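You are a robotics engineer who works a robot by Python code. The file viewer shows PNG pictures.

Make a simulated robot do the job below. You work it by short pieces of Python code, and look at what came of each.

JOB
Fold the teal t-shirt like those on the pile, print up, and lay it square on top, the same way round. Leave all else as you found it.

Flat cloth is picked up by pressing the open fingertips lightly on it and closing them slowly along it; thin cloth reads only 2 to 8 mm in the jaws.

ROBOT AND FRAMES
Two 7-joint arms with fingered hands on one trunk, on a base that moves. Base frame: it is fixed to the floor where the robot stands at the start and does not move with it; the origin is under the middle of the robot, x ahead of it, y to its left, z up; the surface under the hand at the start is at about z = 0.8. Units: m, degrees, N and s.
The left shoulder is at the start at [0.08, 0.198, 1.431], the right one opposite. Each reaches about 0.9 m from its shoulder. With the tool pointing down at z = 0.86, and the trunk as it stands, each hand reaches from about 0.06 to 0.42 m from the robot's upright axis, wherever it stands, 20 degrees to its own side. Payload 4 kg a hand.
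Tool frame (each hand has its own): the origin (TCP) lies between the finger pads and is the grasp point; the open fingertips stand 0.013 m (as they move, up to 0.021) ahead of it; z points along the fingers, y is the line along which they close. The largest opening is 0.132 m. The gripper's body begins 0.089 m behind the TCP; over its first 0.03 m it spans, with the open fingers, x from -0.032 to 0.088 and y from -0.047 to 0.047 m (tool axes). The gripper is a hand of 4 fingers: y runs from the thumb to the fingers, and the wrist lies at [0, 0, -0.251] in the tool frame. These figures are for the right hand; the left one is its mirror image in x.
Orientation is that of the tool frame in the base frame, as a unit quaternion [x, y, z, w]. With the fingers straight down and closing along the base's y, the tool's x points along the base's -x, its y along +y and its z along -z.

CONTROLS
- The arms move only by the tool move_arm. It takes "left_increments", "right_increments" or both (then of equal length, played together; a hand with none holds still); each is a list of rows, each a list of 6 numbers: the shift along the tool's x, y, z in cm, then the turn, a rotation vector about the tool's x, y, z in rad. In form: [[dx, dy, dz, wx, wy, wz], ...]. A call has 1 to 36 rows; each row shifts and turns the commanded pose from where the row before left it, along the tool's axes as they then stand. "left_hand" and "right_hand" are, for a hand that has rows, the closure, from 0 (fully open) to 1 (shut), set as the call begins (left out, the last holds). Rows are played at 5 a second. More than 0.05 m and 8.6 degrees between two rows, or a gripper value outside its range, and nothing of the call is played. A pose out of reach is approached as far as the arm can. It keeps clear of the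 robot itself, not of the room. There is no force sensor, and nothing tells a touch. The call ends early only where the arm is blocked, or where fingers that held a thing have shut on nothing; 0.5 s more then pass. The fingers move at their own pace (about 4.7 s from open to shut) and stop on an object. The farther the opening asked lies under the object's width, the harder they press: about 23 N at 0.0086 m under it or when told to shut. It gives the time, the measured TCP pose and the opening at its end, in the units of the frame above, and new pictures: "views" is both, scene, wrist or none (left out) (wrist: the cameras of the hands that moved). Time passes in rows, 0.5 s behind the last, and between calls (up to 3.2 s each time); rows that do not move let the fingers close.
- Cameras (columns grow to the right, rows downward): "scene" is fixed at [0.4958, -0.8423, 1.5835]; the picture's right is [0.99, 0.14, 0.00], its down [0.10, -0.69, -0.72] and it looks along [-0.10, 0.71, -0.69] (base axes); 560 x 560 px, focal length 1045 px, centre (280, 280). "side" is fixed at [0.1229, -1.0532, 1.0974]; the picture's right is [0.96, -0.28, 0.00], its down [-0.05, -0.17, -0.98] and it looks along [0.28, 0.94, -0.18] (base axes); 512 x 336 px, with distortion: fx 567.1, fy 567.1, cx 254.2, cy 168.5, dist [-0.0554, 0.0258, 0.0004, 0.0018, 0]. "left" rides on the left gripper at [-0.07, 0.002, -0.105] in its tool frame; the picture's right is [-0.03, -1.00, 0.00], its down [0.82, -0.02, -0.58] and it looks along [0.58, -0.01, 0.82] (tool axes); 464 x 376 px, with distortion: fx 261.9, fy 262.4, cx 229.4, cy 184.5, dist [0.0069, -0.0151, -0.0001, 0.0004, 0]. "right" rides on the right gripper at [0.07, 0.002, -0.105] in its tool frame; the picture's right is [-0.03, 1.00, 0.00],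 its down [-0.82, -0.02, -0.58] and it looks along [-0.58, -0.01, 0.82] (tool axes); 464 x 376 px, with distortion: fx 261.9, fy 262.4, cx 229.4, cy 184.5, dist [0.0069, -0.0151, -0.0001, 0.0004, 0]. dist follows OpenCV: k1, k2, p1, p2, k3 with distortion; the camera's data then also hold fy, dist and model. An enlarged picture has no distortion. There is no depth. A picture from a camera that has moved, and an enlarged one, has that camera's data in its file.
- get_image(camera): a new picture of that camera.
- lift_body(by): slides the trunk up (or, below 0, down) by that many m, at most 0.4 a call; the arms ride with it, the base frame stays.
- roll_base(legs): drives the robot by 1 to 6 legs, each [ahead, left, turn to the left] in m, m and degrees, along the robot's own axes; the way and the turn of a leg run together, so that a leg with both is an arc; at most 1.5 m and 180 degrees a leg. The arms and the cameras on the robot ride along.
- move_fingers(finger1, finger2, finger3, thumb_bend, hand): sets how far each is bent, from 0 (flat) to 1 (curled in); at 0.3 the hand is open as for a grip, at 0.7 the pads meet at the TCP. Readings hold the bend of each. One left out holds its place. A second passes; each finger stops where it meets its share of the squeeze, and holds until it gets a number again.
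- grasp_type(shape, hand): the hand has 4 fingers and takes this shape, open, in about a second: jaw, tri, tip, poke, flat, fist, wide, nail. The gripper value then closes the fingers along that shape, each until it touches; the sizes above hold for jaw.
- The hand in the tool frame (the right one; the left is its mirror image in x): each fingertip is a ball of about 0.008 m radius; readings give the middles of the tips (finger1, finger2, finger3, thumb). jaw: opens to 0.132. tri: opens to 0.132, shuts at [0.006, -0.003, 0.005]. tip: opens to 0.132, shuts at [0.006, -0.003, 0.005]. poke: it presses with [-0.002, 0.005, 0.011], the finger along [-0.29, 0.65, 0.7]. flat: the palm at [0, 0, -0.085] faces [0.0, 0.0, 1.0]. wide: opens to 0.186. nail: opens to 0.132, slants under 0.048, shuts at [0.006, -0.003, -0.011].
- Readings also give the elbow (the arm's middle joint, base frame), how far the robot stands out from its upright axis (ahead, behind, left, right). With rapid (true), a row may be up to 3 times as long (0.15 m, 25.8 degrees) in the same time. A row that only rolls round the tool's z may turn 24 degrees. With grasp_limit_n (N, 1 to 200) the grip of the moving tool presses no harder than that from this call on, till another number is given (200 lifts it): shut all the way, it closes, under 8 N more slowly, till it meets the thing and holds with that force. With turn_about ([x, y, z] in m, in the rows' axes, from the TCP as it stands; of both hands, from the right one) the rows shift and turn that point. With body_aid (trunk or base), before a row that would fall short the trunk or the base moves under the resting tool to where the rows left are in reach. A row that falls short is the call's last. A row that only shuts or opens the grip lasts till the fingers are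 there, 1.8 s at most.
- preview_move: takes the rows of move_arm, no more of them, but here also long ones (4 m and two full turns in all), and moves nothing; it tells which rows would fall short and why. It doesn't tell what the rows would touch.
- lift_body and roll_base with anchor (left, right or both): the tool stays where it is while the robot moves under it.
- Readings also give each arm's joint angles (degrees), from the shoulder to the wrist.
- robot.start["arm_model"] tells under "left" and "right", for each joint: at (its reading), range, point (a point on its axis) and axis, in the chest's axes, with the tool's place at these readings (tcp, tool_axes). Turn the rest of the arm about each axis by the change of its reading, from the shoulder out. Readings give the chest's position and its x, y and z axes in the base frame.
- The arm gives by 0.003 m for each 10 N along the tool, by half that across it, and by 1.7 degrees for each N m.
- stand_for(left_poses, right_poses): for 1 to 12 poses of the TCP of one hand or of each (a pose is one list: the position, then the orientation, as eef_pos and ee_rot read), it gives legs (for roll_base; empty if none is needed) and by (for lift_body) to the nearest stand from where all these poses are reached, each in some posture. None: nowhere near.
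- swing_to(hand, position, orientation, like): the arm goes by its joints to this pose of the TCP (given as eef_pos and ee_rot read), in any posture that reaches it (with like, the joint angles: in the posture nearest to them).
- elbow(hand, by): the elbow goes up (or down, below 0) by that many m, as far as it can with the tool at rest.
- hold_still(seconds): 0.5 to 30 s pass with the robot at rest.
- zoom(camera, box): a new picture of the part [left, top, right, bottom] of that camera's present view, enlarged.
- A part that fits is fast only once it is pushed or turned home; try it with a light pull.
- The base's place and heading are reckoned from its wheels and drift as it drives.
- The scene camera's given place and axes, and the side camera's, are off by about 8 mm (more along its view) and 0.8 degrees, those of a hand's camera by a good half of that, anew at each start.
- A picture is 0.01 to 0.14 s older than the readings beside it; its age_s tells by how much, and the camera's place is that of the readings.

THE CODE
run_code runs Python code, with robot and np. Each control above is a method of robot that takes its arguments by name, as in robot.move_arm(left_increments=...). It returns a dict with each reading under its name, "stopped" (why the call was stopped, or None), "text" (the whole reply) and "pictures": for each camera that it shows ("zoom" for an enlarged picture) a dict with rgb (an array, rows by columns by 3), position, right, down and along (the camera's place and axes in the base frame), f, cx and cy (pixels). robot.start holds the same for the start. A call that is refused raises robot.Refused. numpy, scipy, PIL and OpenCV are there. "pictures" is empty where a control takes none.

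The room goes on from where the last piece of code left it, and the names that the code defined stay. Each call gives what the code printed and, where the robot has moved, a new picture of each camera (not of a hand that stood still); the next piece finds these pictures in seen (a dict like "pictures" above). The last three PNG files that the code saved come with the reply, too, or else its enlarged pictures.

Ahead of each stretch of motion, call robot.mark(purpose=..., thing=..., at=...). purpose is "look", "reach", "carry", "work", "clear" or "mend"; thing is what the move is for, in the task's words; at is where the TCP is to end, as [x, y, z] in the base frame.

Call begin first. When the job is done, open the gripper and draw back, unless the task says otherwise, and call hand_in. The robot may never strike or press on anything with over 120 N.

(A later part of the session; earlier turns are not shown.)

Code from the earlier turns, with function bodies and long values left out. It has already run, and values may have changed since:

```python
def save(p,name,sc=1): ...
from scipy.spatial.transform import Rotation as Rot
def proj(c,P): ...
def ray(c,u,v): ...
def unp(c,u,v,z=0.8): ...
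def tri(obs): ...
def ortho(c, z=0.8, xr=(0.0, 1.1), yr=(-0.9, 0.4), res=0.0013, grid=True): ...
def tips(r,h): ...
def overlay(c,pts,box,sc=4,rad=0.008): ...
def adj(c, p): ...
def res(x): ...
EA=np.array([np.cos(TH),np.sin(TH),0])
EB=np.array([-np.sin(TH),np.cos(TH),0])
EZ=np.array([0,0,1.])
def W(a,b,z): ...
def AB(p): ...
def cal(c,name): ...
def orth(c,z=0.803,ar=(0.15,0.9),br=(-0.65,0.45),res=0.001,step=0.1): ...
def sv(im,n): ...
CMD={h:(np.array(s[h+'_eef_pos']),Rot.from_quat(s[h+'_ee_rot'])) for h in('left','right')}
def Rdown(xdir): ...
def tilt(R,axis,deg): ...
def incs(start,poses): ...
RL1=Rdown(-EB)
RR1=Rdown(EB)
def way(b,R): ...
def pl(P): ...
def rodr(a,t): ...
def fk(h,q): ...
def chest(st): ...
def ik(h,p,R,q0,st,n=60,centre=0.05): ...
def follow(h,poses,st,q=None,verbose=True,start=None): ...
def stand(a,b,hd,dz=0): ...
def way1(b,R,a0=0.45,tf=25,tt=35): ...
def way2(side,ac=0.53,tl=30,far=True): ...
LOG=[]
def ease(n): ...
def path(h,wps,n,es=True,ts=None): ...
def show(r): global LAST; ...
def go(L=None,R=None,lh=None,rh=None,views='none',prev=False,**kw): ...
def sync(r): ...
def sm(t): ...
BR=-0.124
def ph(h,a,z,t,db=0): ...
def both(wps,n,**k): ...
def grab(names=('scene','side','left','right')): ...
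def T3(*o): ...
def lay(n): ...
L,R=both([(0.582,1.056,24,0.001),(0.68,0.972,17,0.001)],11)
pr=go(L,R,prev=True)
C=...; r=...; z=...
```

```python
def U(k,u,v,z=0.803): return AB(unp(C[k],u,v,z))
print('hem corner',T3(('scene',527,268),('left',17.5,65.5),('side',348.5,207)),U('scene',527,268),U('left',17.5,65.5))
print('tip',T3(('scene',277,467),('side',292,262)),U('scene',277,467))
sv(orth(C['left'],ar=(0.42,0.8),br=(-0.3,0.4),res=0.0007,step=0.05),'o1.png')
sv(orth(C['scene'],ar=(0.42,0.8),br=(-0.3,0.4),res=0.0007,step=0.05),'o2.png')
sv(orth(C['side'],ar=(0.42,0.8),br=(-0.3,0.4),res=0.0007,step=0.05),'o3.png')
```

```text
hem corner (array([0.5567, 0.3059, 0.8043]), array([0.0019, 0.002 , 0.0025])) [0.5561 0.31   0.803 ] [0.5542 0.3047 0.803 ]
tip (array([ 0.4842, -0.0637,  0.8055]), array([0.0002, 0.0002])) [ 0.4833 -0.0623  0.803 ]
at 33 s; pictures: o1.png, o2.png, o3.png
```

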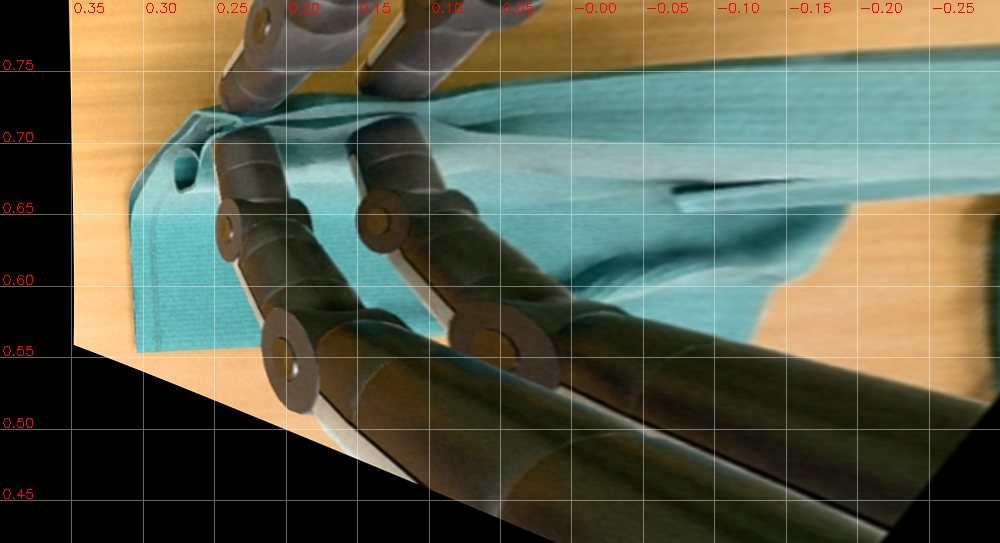

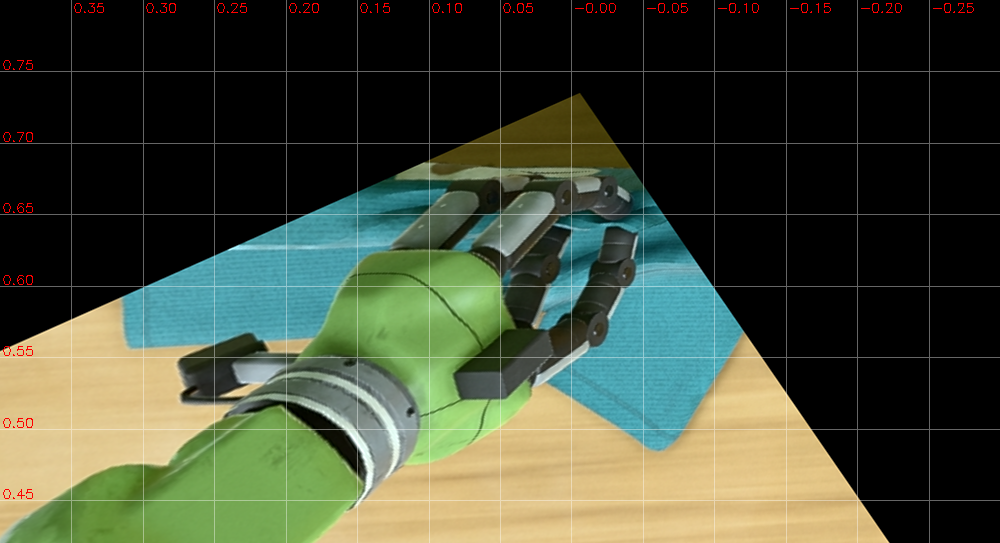

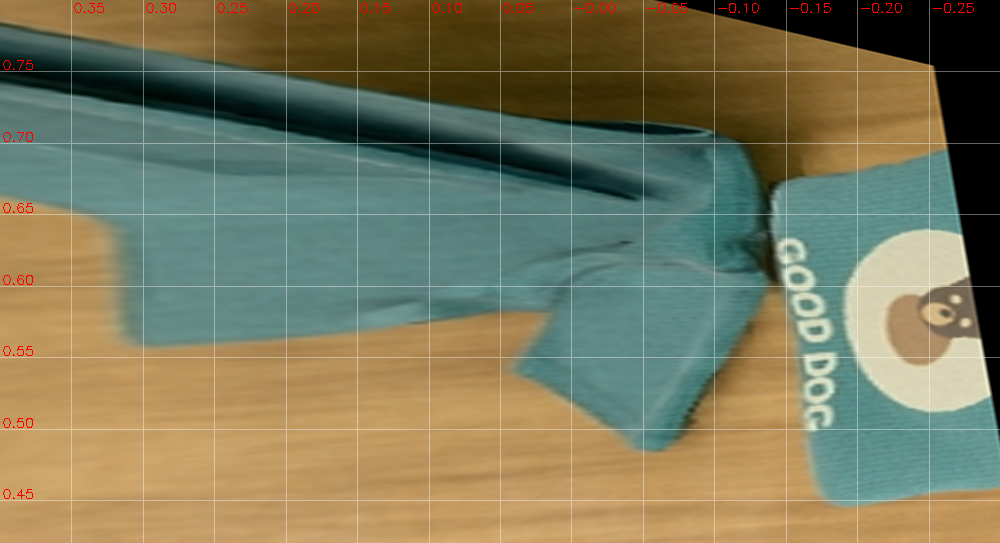

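```python
PHI=5.4
def ph2(h,a,z,t,phi=None,D=0.408):
    phi=PHI if phi is None else phi
    Rz=Rot.from_euler('z',phi,degrees=True); ea,eb=Rz.apply(EA),Rz.apply(EB)
    p=W(0.68,0.283,z)+ea*(a-0.68)
    if h=='right': p=p-eb*D
    return (p,Rz*tilt(RL1 if h=='left' else RR1,EB,-t))
def both2(wps,n,**k): return [path(h,[ph2(h,*w) for w in wps],n,**k) for h in('left','right')]
L,R=both2([(0.682,0.978,18)],5)
pr=go(L,R,prev=True)
robot.mark(purpose='work',thing='teal t-shirt (draw the far flap flat)',at=[float(v) for v in R[-1][0]])
if 'every row' in pr['text']:
    r=go(L,R,views='both')
    if r['stopped']: sync(r)
    z=robot.zoom(camera='side',box=[270,100,490,300]); save(z['pictures']['zoom'],'z2.png',2)
    C=grab(); sv(orth(C['side'],ar=(0.42,0.8),br=(-0.3,0.4),res=0.0007,step=0.05),'o3.png')
```

```text
every row is in reach
left fingertips at the last pose, as now bent (base frame): [[0.734, -0.038, 0.971], [0.722, -0.072, 0.971], [0.737, -0.078, 0.976], [0.749, -0.043, 0.976]]
right fingertips at the last pose, as now bent (base frame): [[0.601, -0.424, 0.977], [0.587, -0.457, 0.977], [0.572, -0.451, 0.972], [0.587, -0.418, 0.972]]
stopped: None clock 35.2 chest [0.0315, 0.0501, 1.4283]
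left ab [0.6812 0.2838 0.9778] d_cmd [-0.7766  0.5909 -0.2   ] rot 0.3 open 0.0 bend [0.69, 0.7, 0.7, 0.7] q [2.5, 31.0, 6.0, 68.7, 145.4, 106.1, -30.8]
right ab [ 0.7195 -0.1228  0.9784] d_cmd [-0.8502  0.2006  0.4   ] rot 0.4 open 0.0002 bend [0.7, 0.7, 0.7, 0.7] q [-1.2, 32.0, 28.4, 33.7, 28.2, -90.9, 22.4]
at 35 s; pictures: scene, right, left, side, z2.png, o3.png
```

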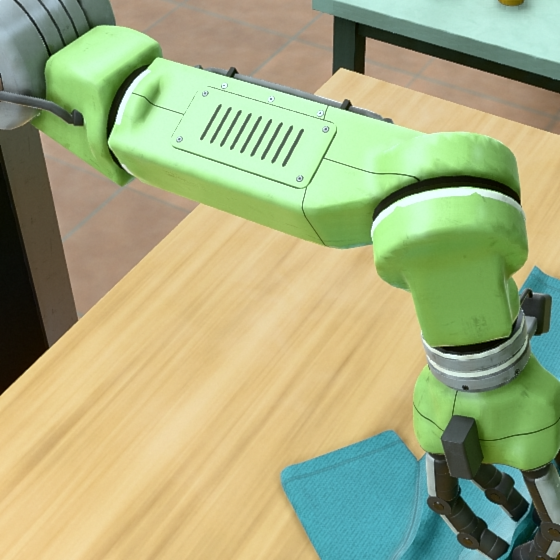

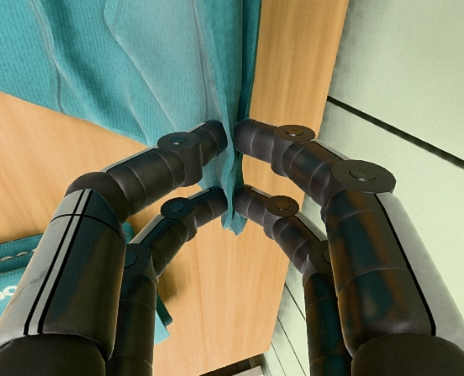

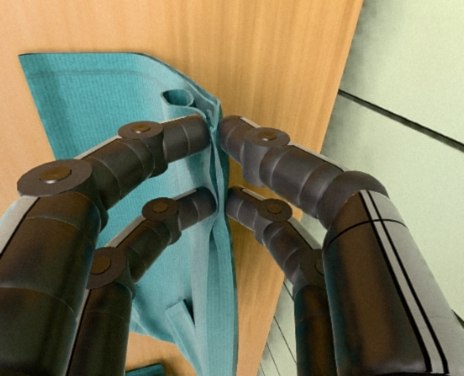

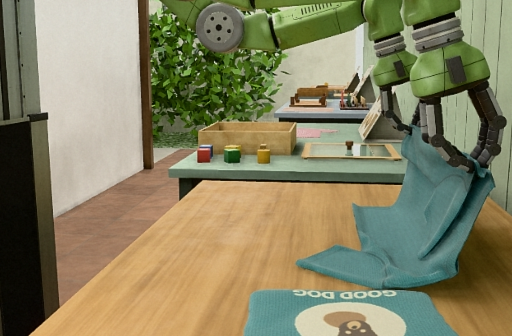

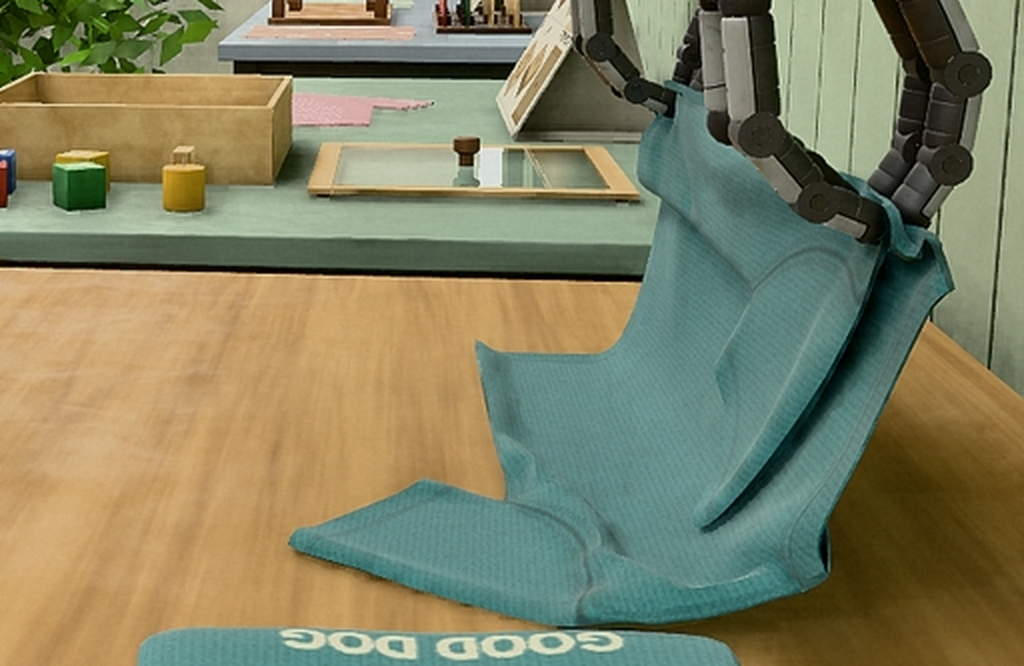

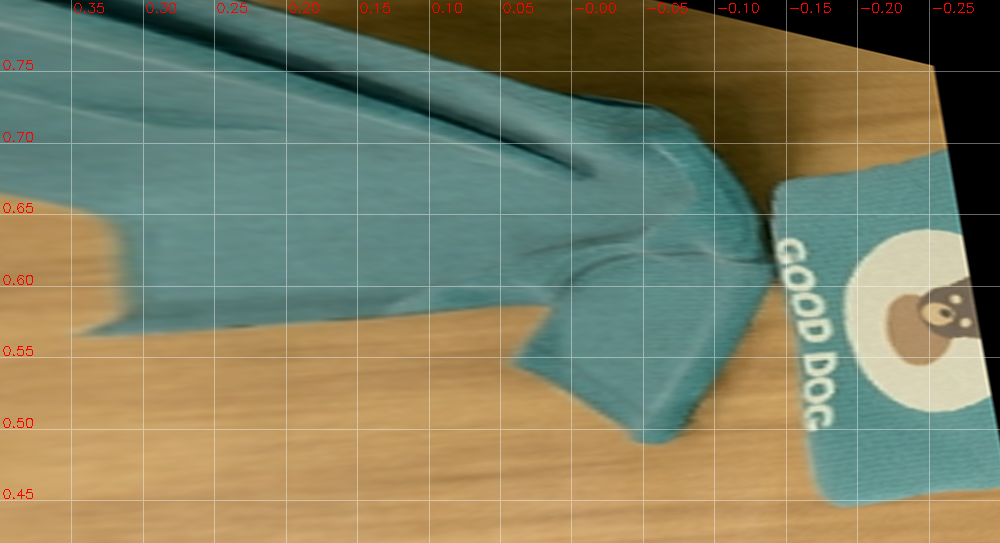

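```python
PHI=5.2
L,R=both2([(0.635,0.972,19),(0.56,0.912,20),(0.49,0.835,20)],20)
pr=go(L,R,prev=True)
robot.mark(purpose='work',thing='teal t-shirt (fold the front over both side flaps)',at=[float(v) for v in R[-1][0]])
if 'every row' in pr['text']:
    r=go(L,R,views='both')
    if r['stopped']: sync(r)
    z=robot.zoom(camera='side',box=[250,160,450,310]); save(z['pictures']['zoom'],'z2.png',2)
    C=grab(); sv(orth(C['scene'],z=0.81,ar=(0.38,0.75),br=(-0.3,0.4),res=0.0007,step=0.05),'o2.png'); sv(orth(C['left'],z=0.81,ar=(0.38,0.75),br=(-0.3,0.4),res=0.0007,step=0.05),'o1.png')
```

```text
every row is in reach
left fingertips at the last pose, as now bent (base frame): [[0.556, 0.033, 0.827], [0.544, -0.001, 0.828], [0.559, -0.007, 0.833], [0.571, 0.028, 0.833]]
right fingertips at the last pose, as now bent (base frame): [[0.421, -0.352, 0.834], [0.407, -0.385, 0.834], [0.393, -0.38, 0.828], [0.408, -0.347, 0.829]]
stopped: None clock 40.1 chest [0.0289, 0.0512, 1.4283]
left ab [0.4897 0.2655 0.836 ] d_cmd [-1.0812 -0.247   1.    ] rot 0.2 open 0.0 bend [0.69, 0.7, 0.7, 0.7] q [0.7, -5.3, 3.6, 94.8, 153.0, 87.2, -20.5]
right ab [ 0.5275 -0.1407  0.8355] d_cmd [-0.2315 -0.1973  0.5   ] rot 0.2 open 0.0002 bend [0.7, 0.7, 0.7, 0.7] q [1.4, -14.5, 38.3, 62.8, 25.1, -78.7, 14.9]
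at 40 s; pictures: scene, right, left, side, z2.png, o2.png, o1.png
```

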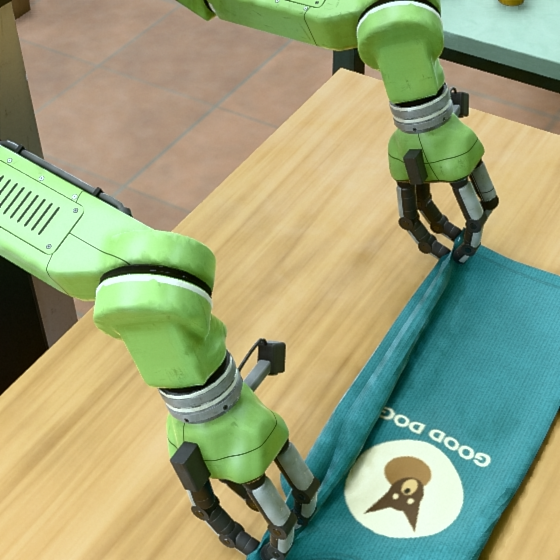

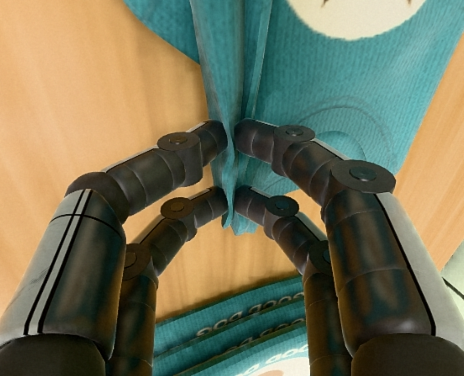

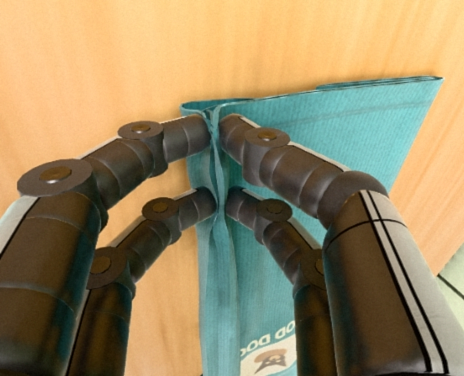

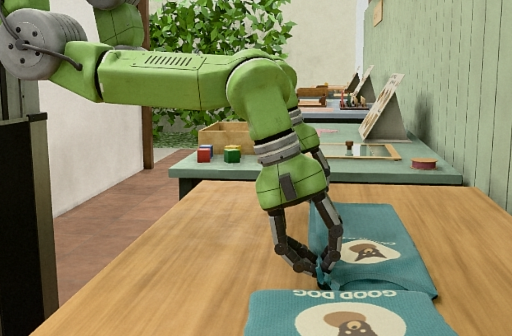

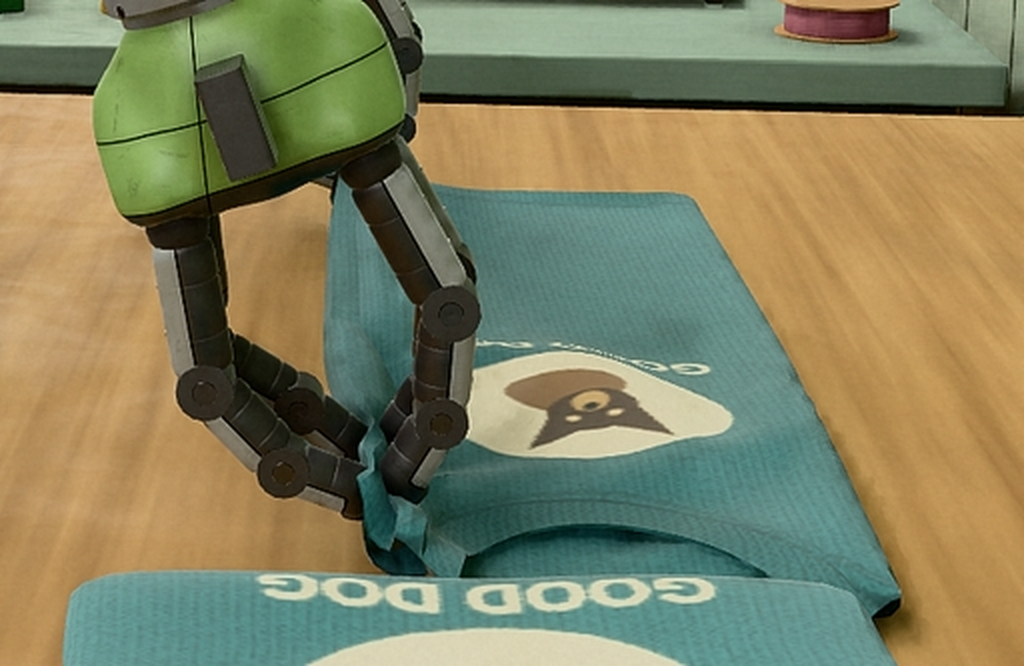

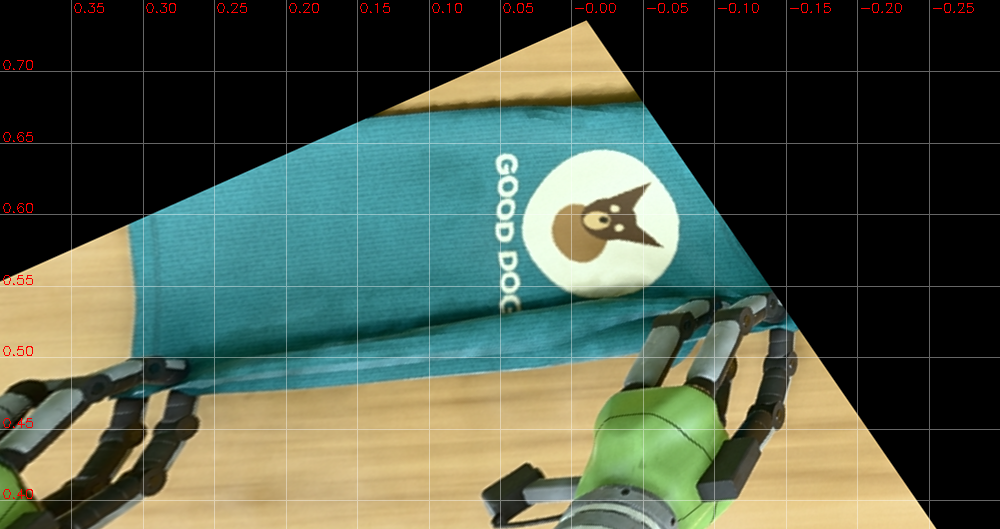

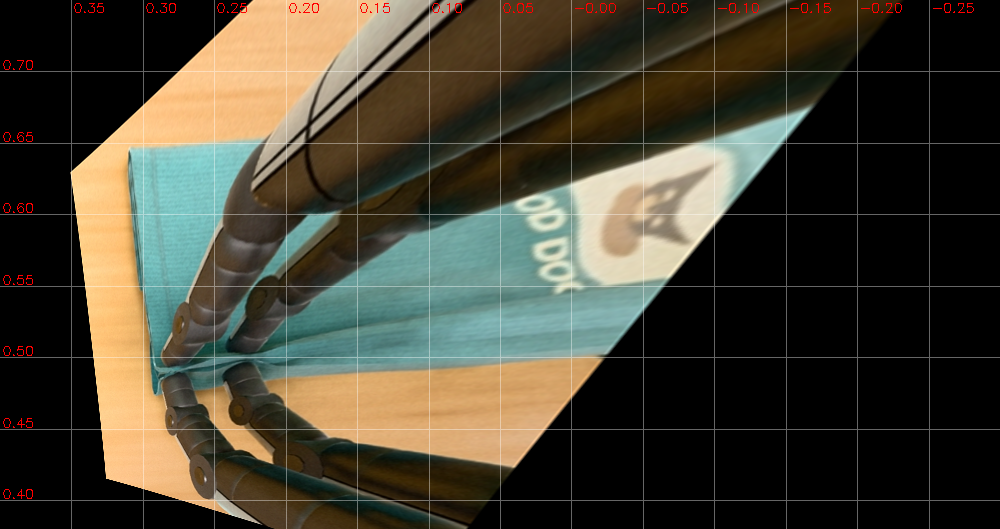

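```python
PHI=4.7
L,R=both2([(0.474,0.826,20)],5)
pr=go(L,R,prev=True)
if 'every row' in pr['text']:
    r=go(L,R,views='both')
    if r['stopped']: sync(r)
    z=robot.zoom(camera='side',box=[250,160,450,310]); save(z['pictures']['zoom'],'z2.png',2)
    C=grab(); sv(orth(C['scene'],z=0.81,ar=(0.38,0.75),br=(-0.3,0.4),res=0.0007,step=0.05),'o2.png'); sv(orth(C['left'],z=0.807,ar=(0.38,0.75),br=(-0.3,0.4),res=0.0007,step=0.05),'o1.png')
```

```text
every row is in reach
left fingertips at the last pose, as now bent (base frame): [[0.542, 0.041, 0.818], [0.531, 0.007, 0.819], [0.545, 0.001, 0.824], [0.557, 0.036, 0.824]]
right fingertips at the last pose, as now bent (base frame): [[0.404, -0.343, 0.825], [0.39, -0.376, 0.824], [0.375, -0.371, 0.819], [0.39, -0.338, 0.82]]
stopped: None clock 41.5 chest [0.0286, 0.0514, 1.4284]
left ab [0.4736 0.2657 0.8264] d_cmd [-1.1386 -0.4256  0.4   ] rot 0.3 open 0.0 bend [0.69, 0.7, 0.7, 0.7] q [0.9, -7.6, 3.1, 96.0, 154.0, 85.1, -20.5]
right ab [ 0.5079 -0.1404  0.8269] d_cmd [-0.1868  0.0781  0.9   ] rot 0.2 open 0.0002 bend [0.7, 0.7, 0.7, 0.7] q [1.3, -18.0, 38.4, 65.0, 24.4, -77.4, 14.9]
at 42 s; pictures: scene, right, left, side, z2.png, o2.png, o1.png
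```

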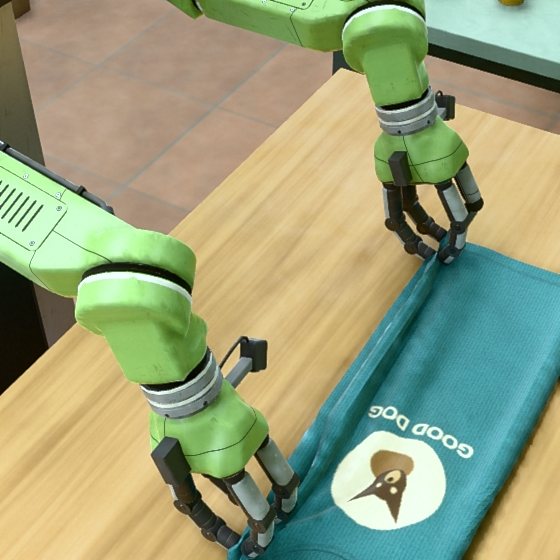

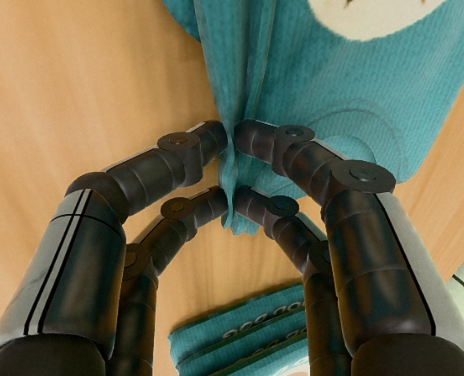

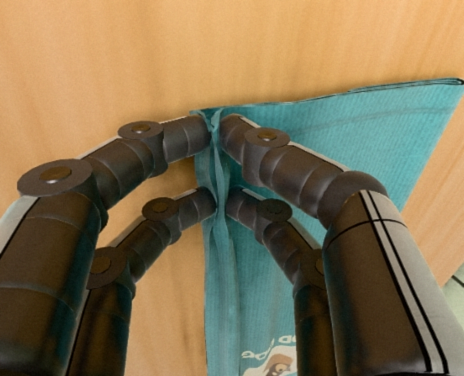

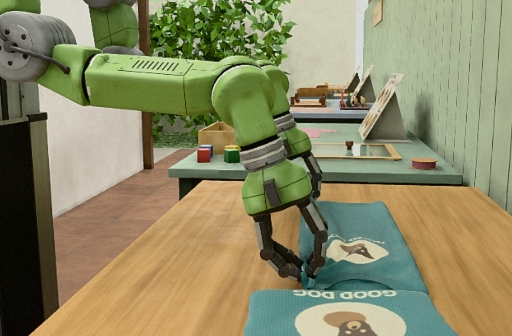

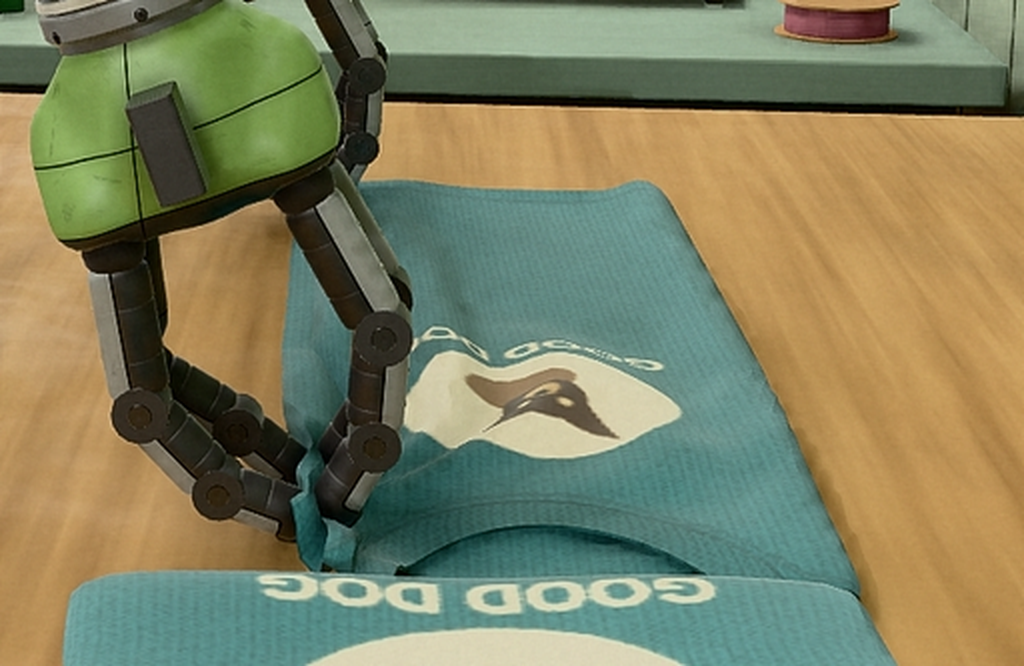

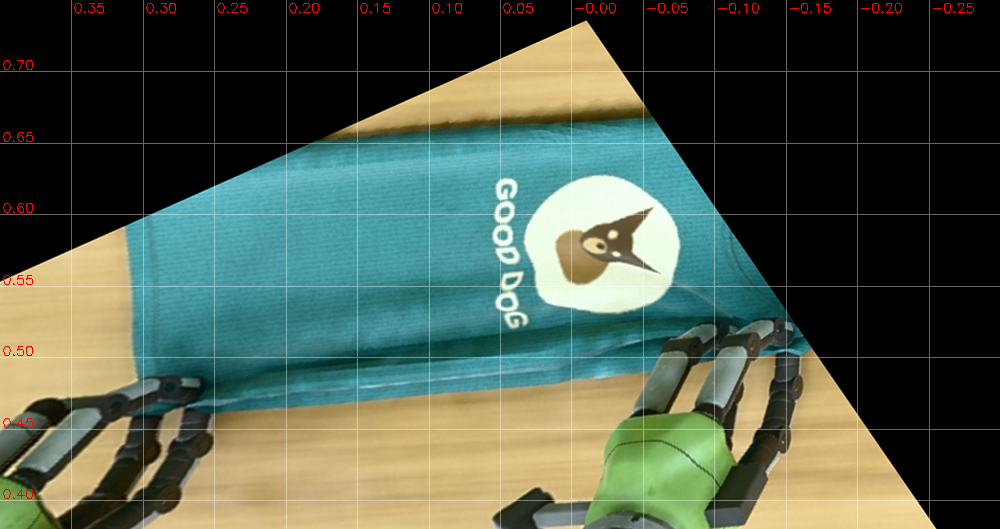

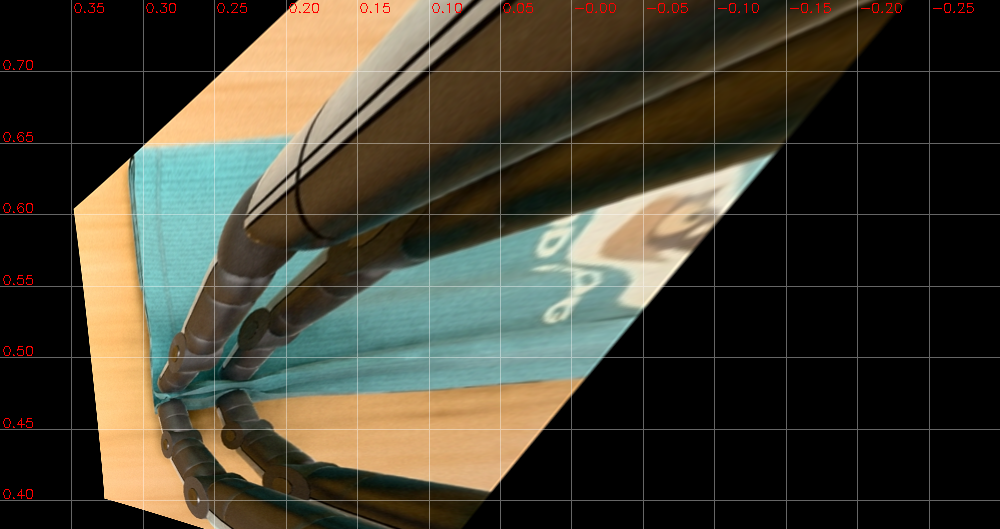

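```python
L,R=both2([(0.452,0.828,18)],7,es=False)
robot.mark(purpose='clear',thing='teal t-shirt (let go of the folded side)',at=[float(v) for v in R[-1][0]])
r=go(L,R,lh=0.68,rh=0.68,views='both')
if r['stopped']: sync(r)
z=robot.zoom(camera='side',box=[250,160,450,310]); save(z['pictures']['zoom'],'z2.png',2)
C=grab(); sv(orth(C['scene'],z=0.81,ar=(0.38,0.75),br=(-0.3,0.4),res=0.0007,step=0.05),'o2.png'); save(C['left'],'l.png',2)
```

```text
stopped: None clock 43.3 chest [0.0283, 0.0515, 1.4283]
left ab [0.4516 0.2638 0.8289] d_cmd [-1.1539 -0.5273  0.9   ] rot 0.1 open 0.0423 bend [0.57, 0.57, 0.57, 0.57] q [0.5, -10.5, 3.9, 98.8, 152.5, 88.6, -21.4]
right ab [ 0.4856 -0.1427  0.8287] d_cmd [-0.5561 -0.4294  0.7   ] rot 0.2 open 0.0432 bend [0.57, 0.57, 0.57, 0.57] q [1.4, -21.7, 40.2, 67.6, 24.9, -80.6, 16.2]
at 43 s; pictures: scene, right, left, side, z2.png, o2.png, l.png
```

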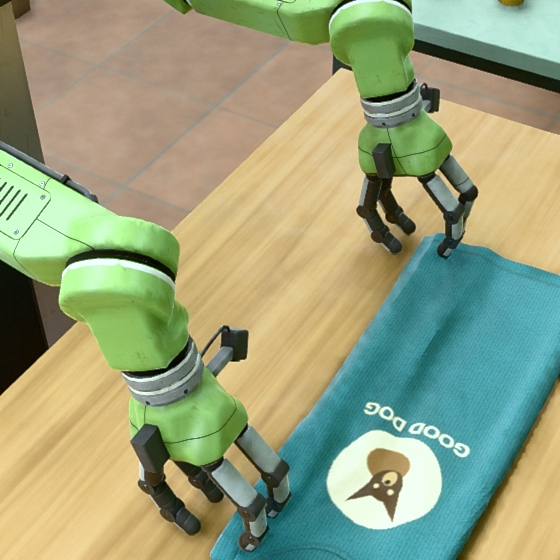

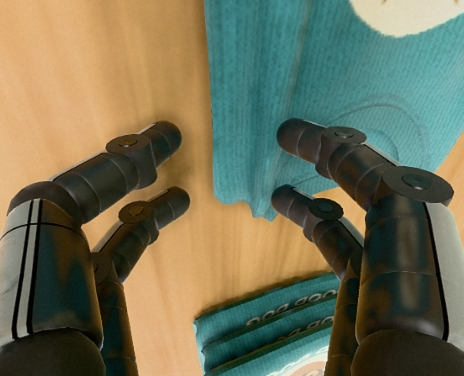

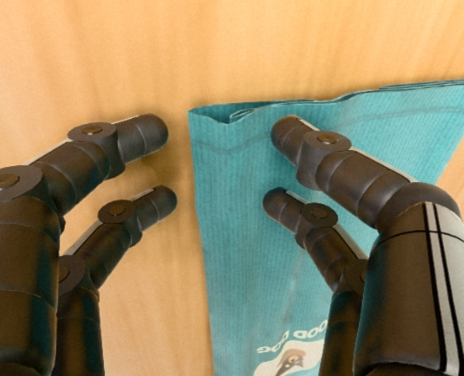

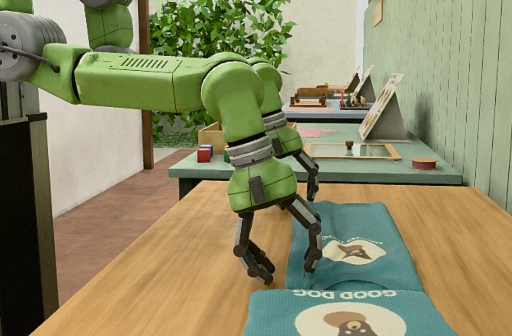

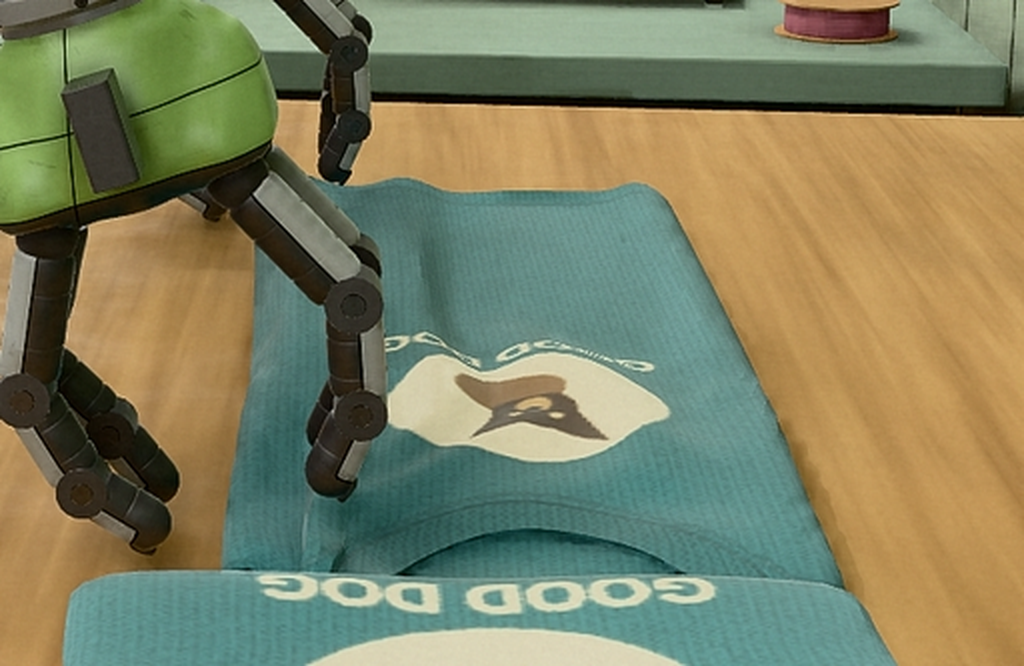

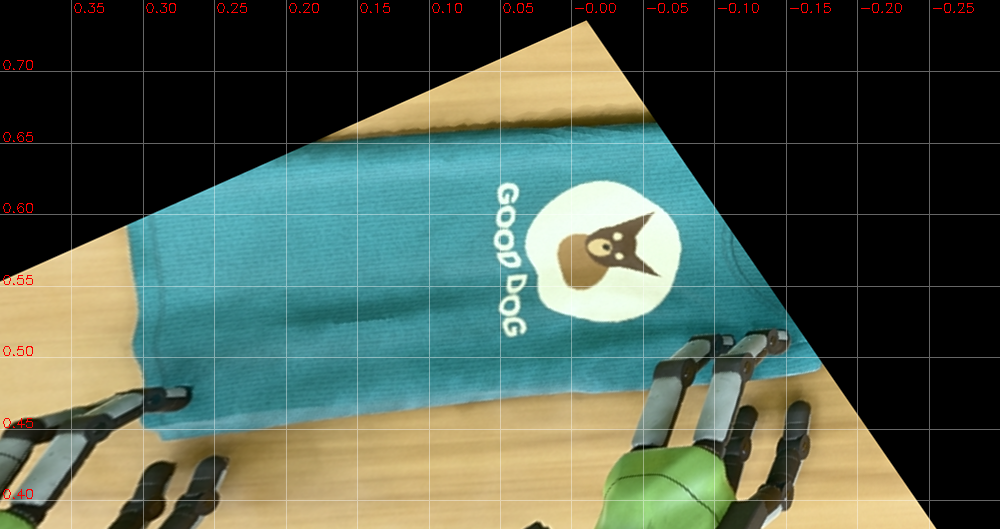

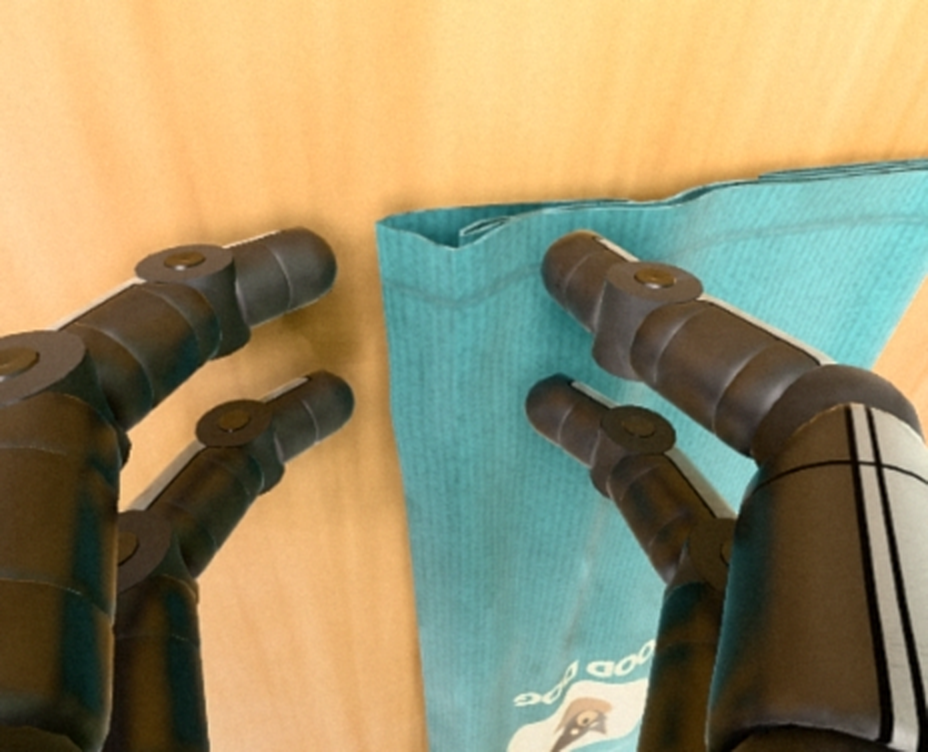

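```python
def frame(phi):
    Rz=Rot.from_euler('z',phi,degrees=True); return Rz.apply(EA),Rz.apply(EB)
def Rfar(phi,th=0,psi=0):
    ea,eb=frame(phi); return tilt(tilt(Rdown(-ea),eb,-th),ea,-psi)
def Rnear(phi,th=35,psi=0):
    ea,eb=frame(phi); return tilt(tilt(Rdown(ea),eb,-th),ea,-psi)
def segd(p0,p1,q0,q1):
    t=np.linspace(0,1,12)[:,None]; A=p0+(p1-p0)*t; B=q0+(q1-q0)*t
    return np.linalg.norm(A[:,None]-B[None],axis=2).min()
def caps(h,pts,pose):
    p,R=pose; sg=1 if h=='right' else -1
    return [(pts[1],pts[2],0.06),(pts[2],pts[3],0.06),(pts[3],pts[5],0.05),(pts[5],pts[5],0.075),(pts[5],p+R.apply([0,0,-0.11]),0.05),(p+R.apply([sg*0.075,0,-0.115]),)*2+(0.025,),(p+R.apply([-sg*0.045,0,-0.14]),)*2+(0.025,)]
def clear(oL,pL,oR,pR):
    return min(segd(a[0],a[1],b[0],b[1])-a[2]-b[2] for a in caps('left',oL[3],pL) for b in caps('right',oR[3],pR))
def cur_st(r): 
    c=r['chest position']; return (c[0],c[1],r['robot x, y, heading'][2],c[2])
def curq(r,h): return np.radians(r[h+'_joint angles'])
def test(Ls,Rs,st,qL,qR,sL=None,sR=None,v=False):
    L=follow('left',Ls,st,q=qL,verbose=v,start=sL); R=follow('right',Rs,st,q=qR,verbose=v,start=sR)
    f=lambda O:[int(o[2]) if o[1]<0.003 else -int(o[1]*1000) for o in O]
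    return f(L),f(R),[round(float(clear(a,pa,b,pb)),3) for a,pa,b,pb in zip(L,Ls,R,Rs)],L,R
st=cur_st(LAST)
for th in (25,35,45):
    Ls=[(W(0.63,0.068,0.88),Rfar(4.7)),(W(0.63,0.068,0.823),Rfar(4.7)),(W(0.62,0.068,1.08),Rfar(4.7,12))]
    Rs=[(W(0.49,0.056,0.88),Rnear(4.7,th)),(W(0.49,0.056,0.83),Rnear(4.7,th)),(W(0.48,0.056,1.08),Rnear(4.7,th+5))]
    print(th,test(Ls,Rs,st,curq(LAST,'left'),curq(LAST,'right'),CMD['left'],CMD['right'],v=(th==35))[:3])
    pr=go(Ls,Rs,prev=True)
# table's right end from an earlier right-hand picture
c=cal(LOG[-4]['pictures']['right'],'right')
print(AB(unp(c,265,353,0.8)),AB(unp(c,200,376,0.8)))
```

```text
25 ([-6, -37, 27], [29, 31, 17], [0.026, 0.026, -0.021])
left hand would fall short: row 1, 2 (row 1: the arm is stretched; short by 0.003 m and 1.0 degrees; another posture of the arm reaches the last pose; with body_aid the robot looks for a place from which the rows are in reach)
left fingertips at the last pose, as now bent (base frame): [[0.61, -0.202, 1.079], [0.578, -0.188, 1.072], [0.556, -0.242, 1.072], [0.589, -0.256, 1.08]]
right fingertips at the last pose, as now bent (base frame): [[0.457, -0.202, 1.085], [0.428, -0.191, 1.067], [0.45, -0.136, 1.067], [0.479, -0.148, 1.085]]
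left [0.63 0.07 0.88] err 0.007 margin 8 [-19.  61. -10.  18. 156.  82. -90.] elb [0.37 0.16 1.27]
left [0.63 0.07 0.82] err 0.038 margin 4 [-19.  63. -19.  18. 160.  72. -86.] elb [0.36 0.16 1.26]
left [0.62 0.07 1.08] err 0.000 margin 28 [ -21.   28.   28.   62.  123.  136. -117.] elb [0.3  0.17 1.22]
right [0.49 0.06 0.88] err 0.000 margin 28 [-35. -24.  42.  71.  -0. -70. 144.] elb [ 0.09 -0.13  1.13]
right [0.49 0.06 0.83] err 0.000 margin 27 [-35. -18.  34.  65.  -5. -61. 145.] elb [ 0.1  -0.12  1.12]
right [0.48 0.06 1.08] err 0.000 margin 23 [ -37.  -34.   62.   91.   11. -101.  149.] elb [ 0.09 -0.13  1.16]
35 ([-6, -37, 27], [27, 27, 22], [0.05, 0.05, -0.01])
left hand would fall short: row 1, 2 (row 1: the arm is stretched; short by 0.003 m and 1.0 degrees; another posture of the arm reaches the last pose; with body_aid the robot looks for a place from which the rows are in reach)
left fingertips at the last pose, as now bent (base frame): [[0.61, -0.202, 1.079], [0.578, -0.188, 1.072], [0.556, -0.242, 1.072], [0.589, -0.256, 1.08]]
right fingertips at the last pose, as now bent (base frame): [[0.456, -0.201, 1.088], [0.43, -0.192, 1.065], [0.453, -0.137, 1.065], [0.478, -0.148, 1.088]]
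45 ([-6, -37, 27], [21, 18, 23], [0.074, 0.074, -0.003])
left hand would fall short: row 1, 2 (row 1: the arm is stretched; short by 0.003 m and 1.0 degrees; another posture of the arm reaches the last pose; with body_aid the robot looks for a place from which the rows are in reach)
left fingertips at the last pose, as now bent (base frame): [[0.61, -0.202, 1.079], [0.578, -0.188, 1.072], [0.556, -0.242, 1.072], [0.589, -0.256, 1.08]]
right fingertips at the last pose, as now bent (base frame): [[0.455, -0.201, 1.091], [0.433, -0.193, 1.063], [0.455, -0.138, 1.063], [0.477, -0.147, 1.091]]
[ 0.9275 -0.8315  0.8   ] [ 0.7458 -0.8409  0.8   ]
at 43 s; pictures: scene, side
```

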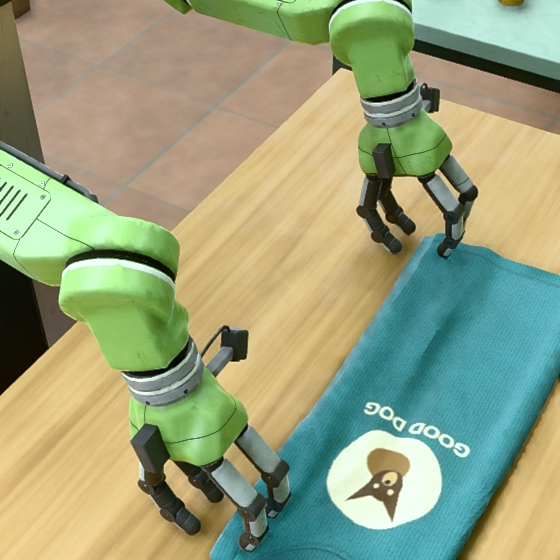

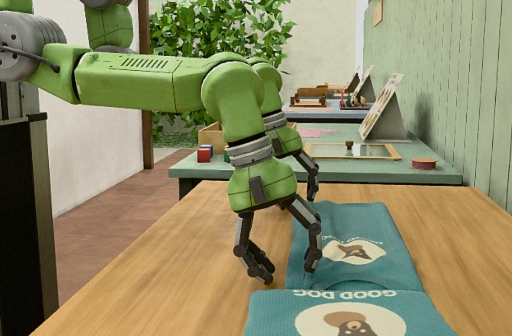

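```python
print('column corner',T3(('scene',28,78),('side',47,114)))
# pile from the stored right-hand pictures
ims=[]
for i in (4,7,8):
    rr=LOG[i]; print(i,AB(rr['right_eef_pos']))
    ims.append(orth(cal(rr['pictures']['right'],'right'),z=0.856,ar=(0.4,0.78),br=(-0.6,-0.22),res=0.0008,step=0.05))
ims.append(orth(cal(LOG[6]['pictures']['right'],'right'),z=0.856,ar=(0.4,0.78),br=(-0.6,-0.22),res=0.0008,step=0.05))
ims.append(orth(cal(LOG[9]['pictures']['right'],'right'),z=0.856,ar=(0.4,0.78),br=(-0.6,-0.22),res=0.0008,step=0.05))
ims.append(orth(C['side'],z=0.856,ar=(0.4,0.78),br=(-0.6,-0.22),res=0.0008,step=0.05))
sv(np.vstack([np.hstack(ims[:3]),np.hstack(ims[3:])]),'o1.png')
```

```text
column corner (array([0.0318, 0.0835, 0.996 ]), array([0.0293, 0.0293]))
4 [ 0.4492 -0.1247  0.9407]
7 [ 0.679  -0.1248  0.9724]
8 [ 0.7195 -0.1228  0.9784]
at 43 s; pictures: o1.png
```

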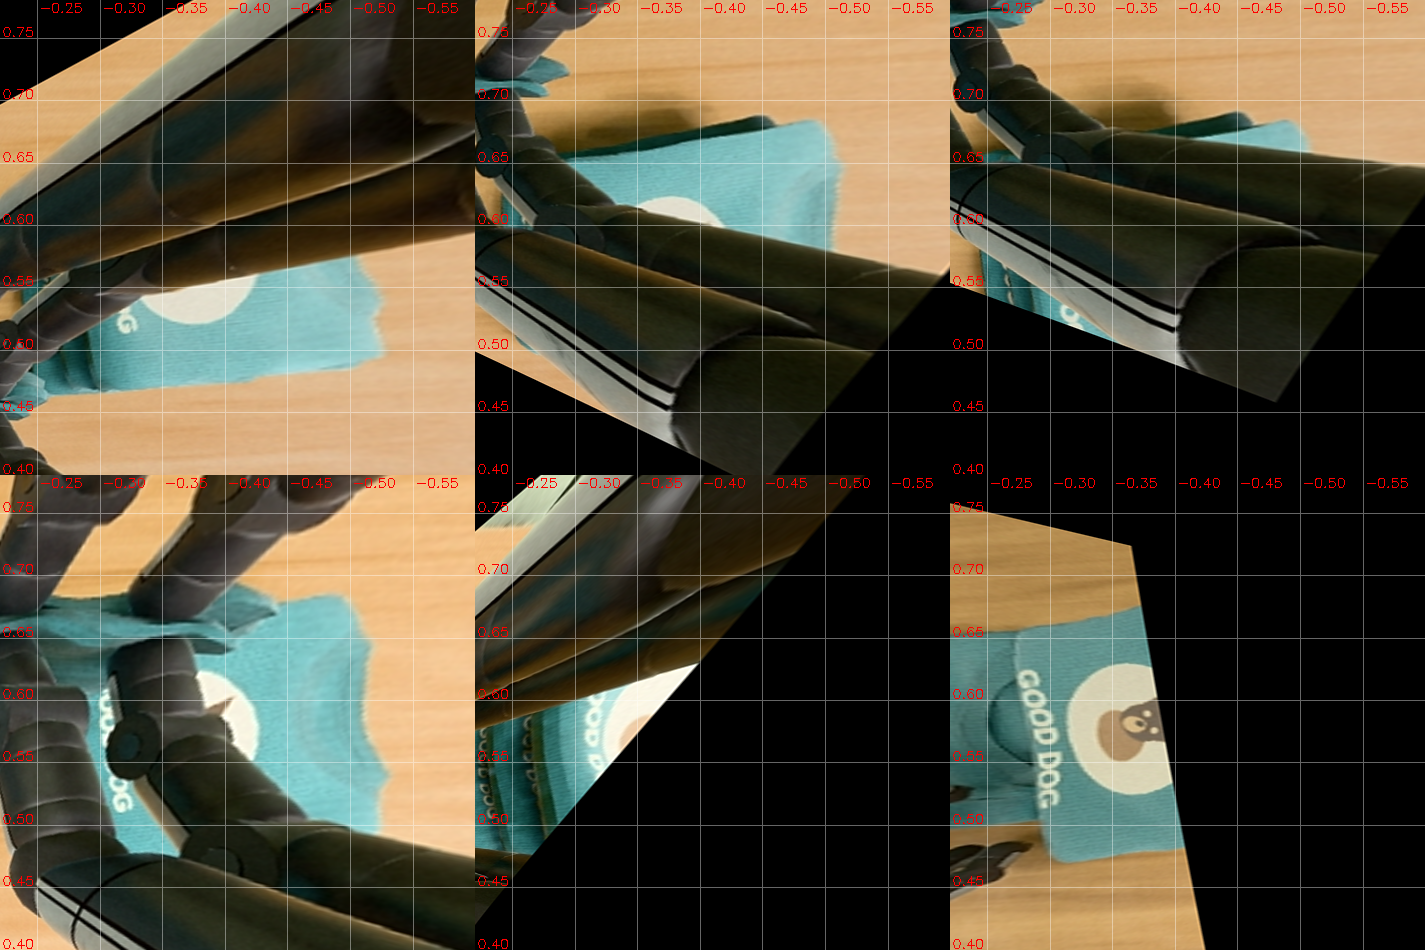

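```python
PP=7.5; PC=W(0.563,-0.283,0)
def place(d,z,thL,thR,psi,off=0.07,da=0):
    ea,eb=frame(PP); c=PC-eb*d+ea*da+z*EZ
    return (c+ea*off,Rfar(PP,thL,psi)),(c-ea*off,Rnear(PP,thR,psi))
qL=np.radians([-19,40,-5,50,148,103,-100]); qR=np.radians([-35,-24,42,71,0,-70,144])
print('pick')
Ls=[(W(0.63,0.068,0.88),Rfar(4.7)),(W(0.63,0.068,0.823),Rfar(4.7)),(W(0.62,0.068,1.10),Rfar(4.7,8))]
Rs=[(W(0.49,0.056,0.88),Rnear(4.7,35)),(W(0.49,0.056,0.83),Rnear(4.7,35)),(W(0.48,0.056,1.10),Rnear(4.7,45))]
for b0 in (0.06,0.14):
  for hd in (-27.4,-45,-55):
    for dz in (-0.05,-0.1):
        print(b0,hd,dz,*test(Ls,Rs,stand(0,b0,hd,dz),qL,qR)[:3])
print('place')
pp=[place(0.24,1.11,10,45,10),place(0.12,0.99,5,40,15),place(0.02,0.885,0,35,20)]
for b0 in (-0.2,-0.28,-0.36):
  for hd in (-27.4,-45,-55):
    for dz in (-0.05,-0.1):
        print(b0,hd,dz,*test([p[0] for p in pp],[p[1] for p in pp],stand(0.02,b0,hd,dz),qL,qR)[:3])
```

```text
pick
0.06 -27.4 -0.05 [16, -13, 26] [27, 28, 21] [0.025, 0.05, -0.005]
0.06 -27.4 -0.1 [23, 15, 15] [26, 27, 18] [-0.001, 0.026, -0.004]
0.06 -45 -0.05 [26, 18, 12] [31, 32, 26] [-0.013, 0.008, -0.01]
0.06 -45 -0.1 [29, 25, 7] [30, 32, 23] [-0.019, -0.013, -0.006]
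0.06 -55 -0.05 [30, 21, 7] [35, 35, 30] [-0.027, -0.013, -0.015]
0.06 -55 -0.1 [25, 28, 2] [34, 35, 26] [-0.029, -0.027, -0.011]
0.14 -27.4 -0.05 [-17, -42, -234] [32, 37, 28] [0.05, 0.05, 0.055]
0.14 -27.4 -0.1 [14, -21, 19] [30, 34, 28] [0.05, 0.05, 0.03]
0.14 -45 -0.05 [22, 14, 23] [45, 46, 31] [0.03, 0.05, 0.029]
0.14 -45 -0.1 [29, 21, 12] [43, 45, 26] [0.021, 0.029, 0.026]
0.14 -55 -0.05 [27, 18, 11] [47, 49, 30] [0.017, 0.031, 0.024]
0.14 -55 -0.1 [27, 25, 6] [44, 47, 26] [0.013, 0.017, 0.018]
place
-0.2 -27.4 -0.05 [-57, 6, -37] [28, 29, 39] [0.05, 0.049, 0.042]
-0.2 -27.4 -0.1 [-60, 11, 1] [22, 29, 37] [0.05, 0.049, 0.03]
-0.2 -45 -0.05 [21, 17, 2] [29, 37, 42] [0.05, 0.049, 0.024]
-0.2 -45 -0.1 [24, 23, 8] [24, 38, 43] [0.05, 0.049, 0.022]
-0.2 -55 -0.05 [30, 21, 5] [30, 43, 45] [0.05, 0.049, 0.014]
-0.2 -55 -0.1 [28, 26, 12] [26, 39, 46] [0.05, 0.049, 0.016]
-0.28 -27.4 -0.05 [13, 12, -10] [26, 31, 25] [0.05, 0.042, 0.002]
-0.28 -27.4 -0.1 [13, 18, 4] [24, 32, 26] [0.05, 0.041, -0.01]
-0.28 -45 -0.05 [31, 21, 4] [29, 40, 30] [0.05, 0.04, -0.021]
-0.28 -45 -0.1 [25, 25, 12] [24, 40, 31] [0.049, 0.041, -0.019]
-0.28 -55 -0.05 [25, 23, 7] [30, 43, 33] [0.048, 0.036, -0.035]
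-0.28 -55 -0.1 [25, 24, 15] [25, 39, 34] [0.048, 0.037, -0.03]
-0.36 -27.4 -0.05 [26, 16, 1] [27, 33, 15] [0.048, 0.01, -0.041]
-0.36 -27.4 -0.1 [30, 22, 7] [24, 32, 15] [0.042, 0.014, -0.052]
-0.36 -45 -0.05 [25, 22, 7] [30, 37, 20] [0.039, 0.007, -0.069]
-0.36 -45 -0.1 [25, 23, 15] [25, 37, 21] [0.039, 0.008, -0.064]
-0.36 -55 -0.05 [25, 22, 10] [30, 41, 23] [0.037, -0.002, -0.085]
-0.36 -55 -0.1 [23, 23, 18] [26, 39, 24] [0.037, -0.001, -0.076]
at 43 s; pictures: none, as the robot has not moved
```

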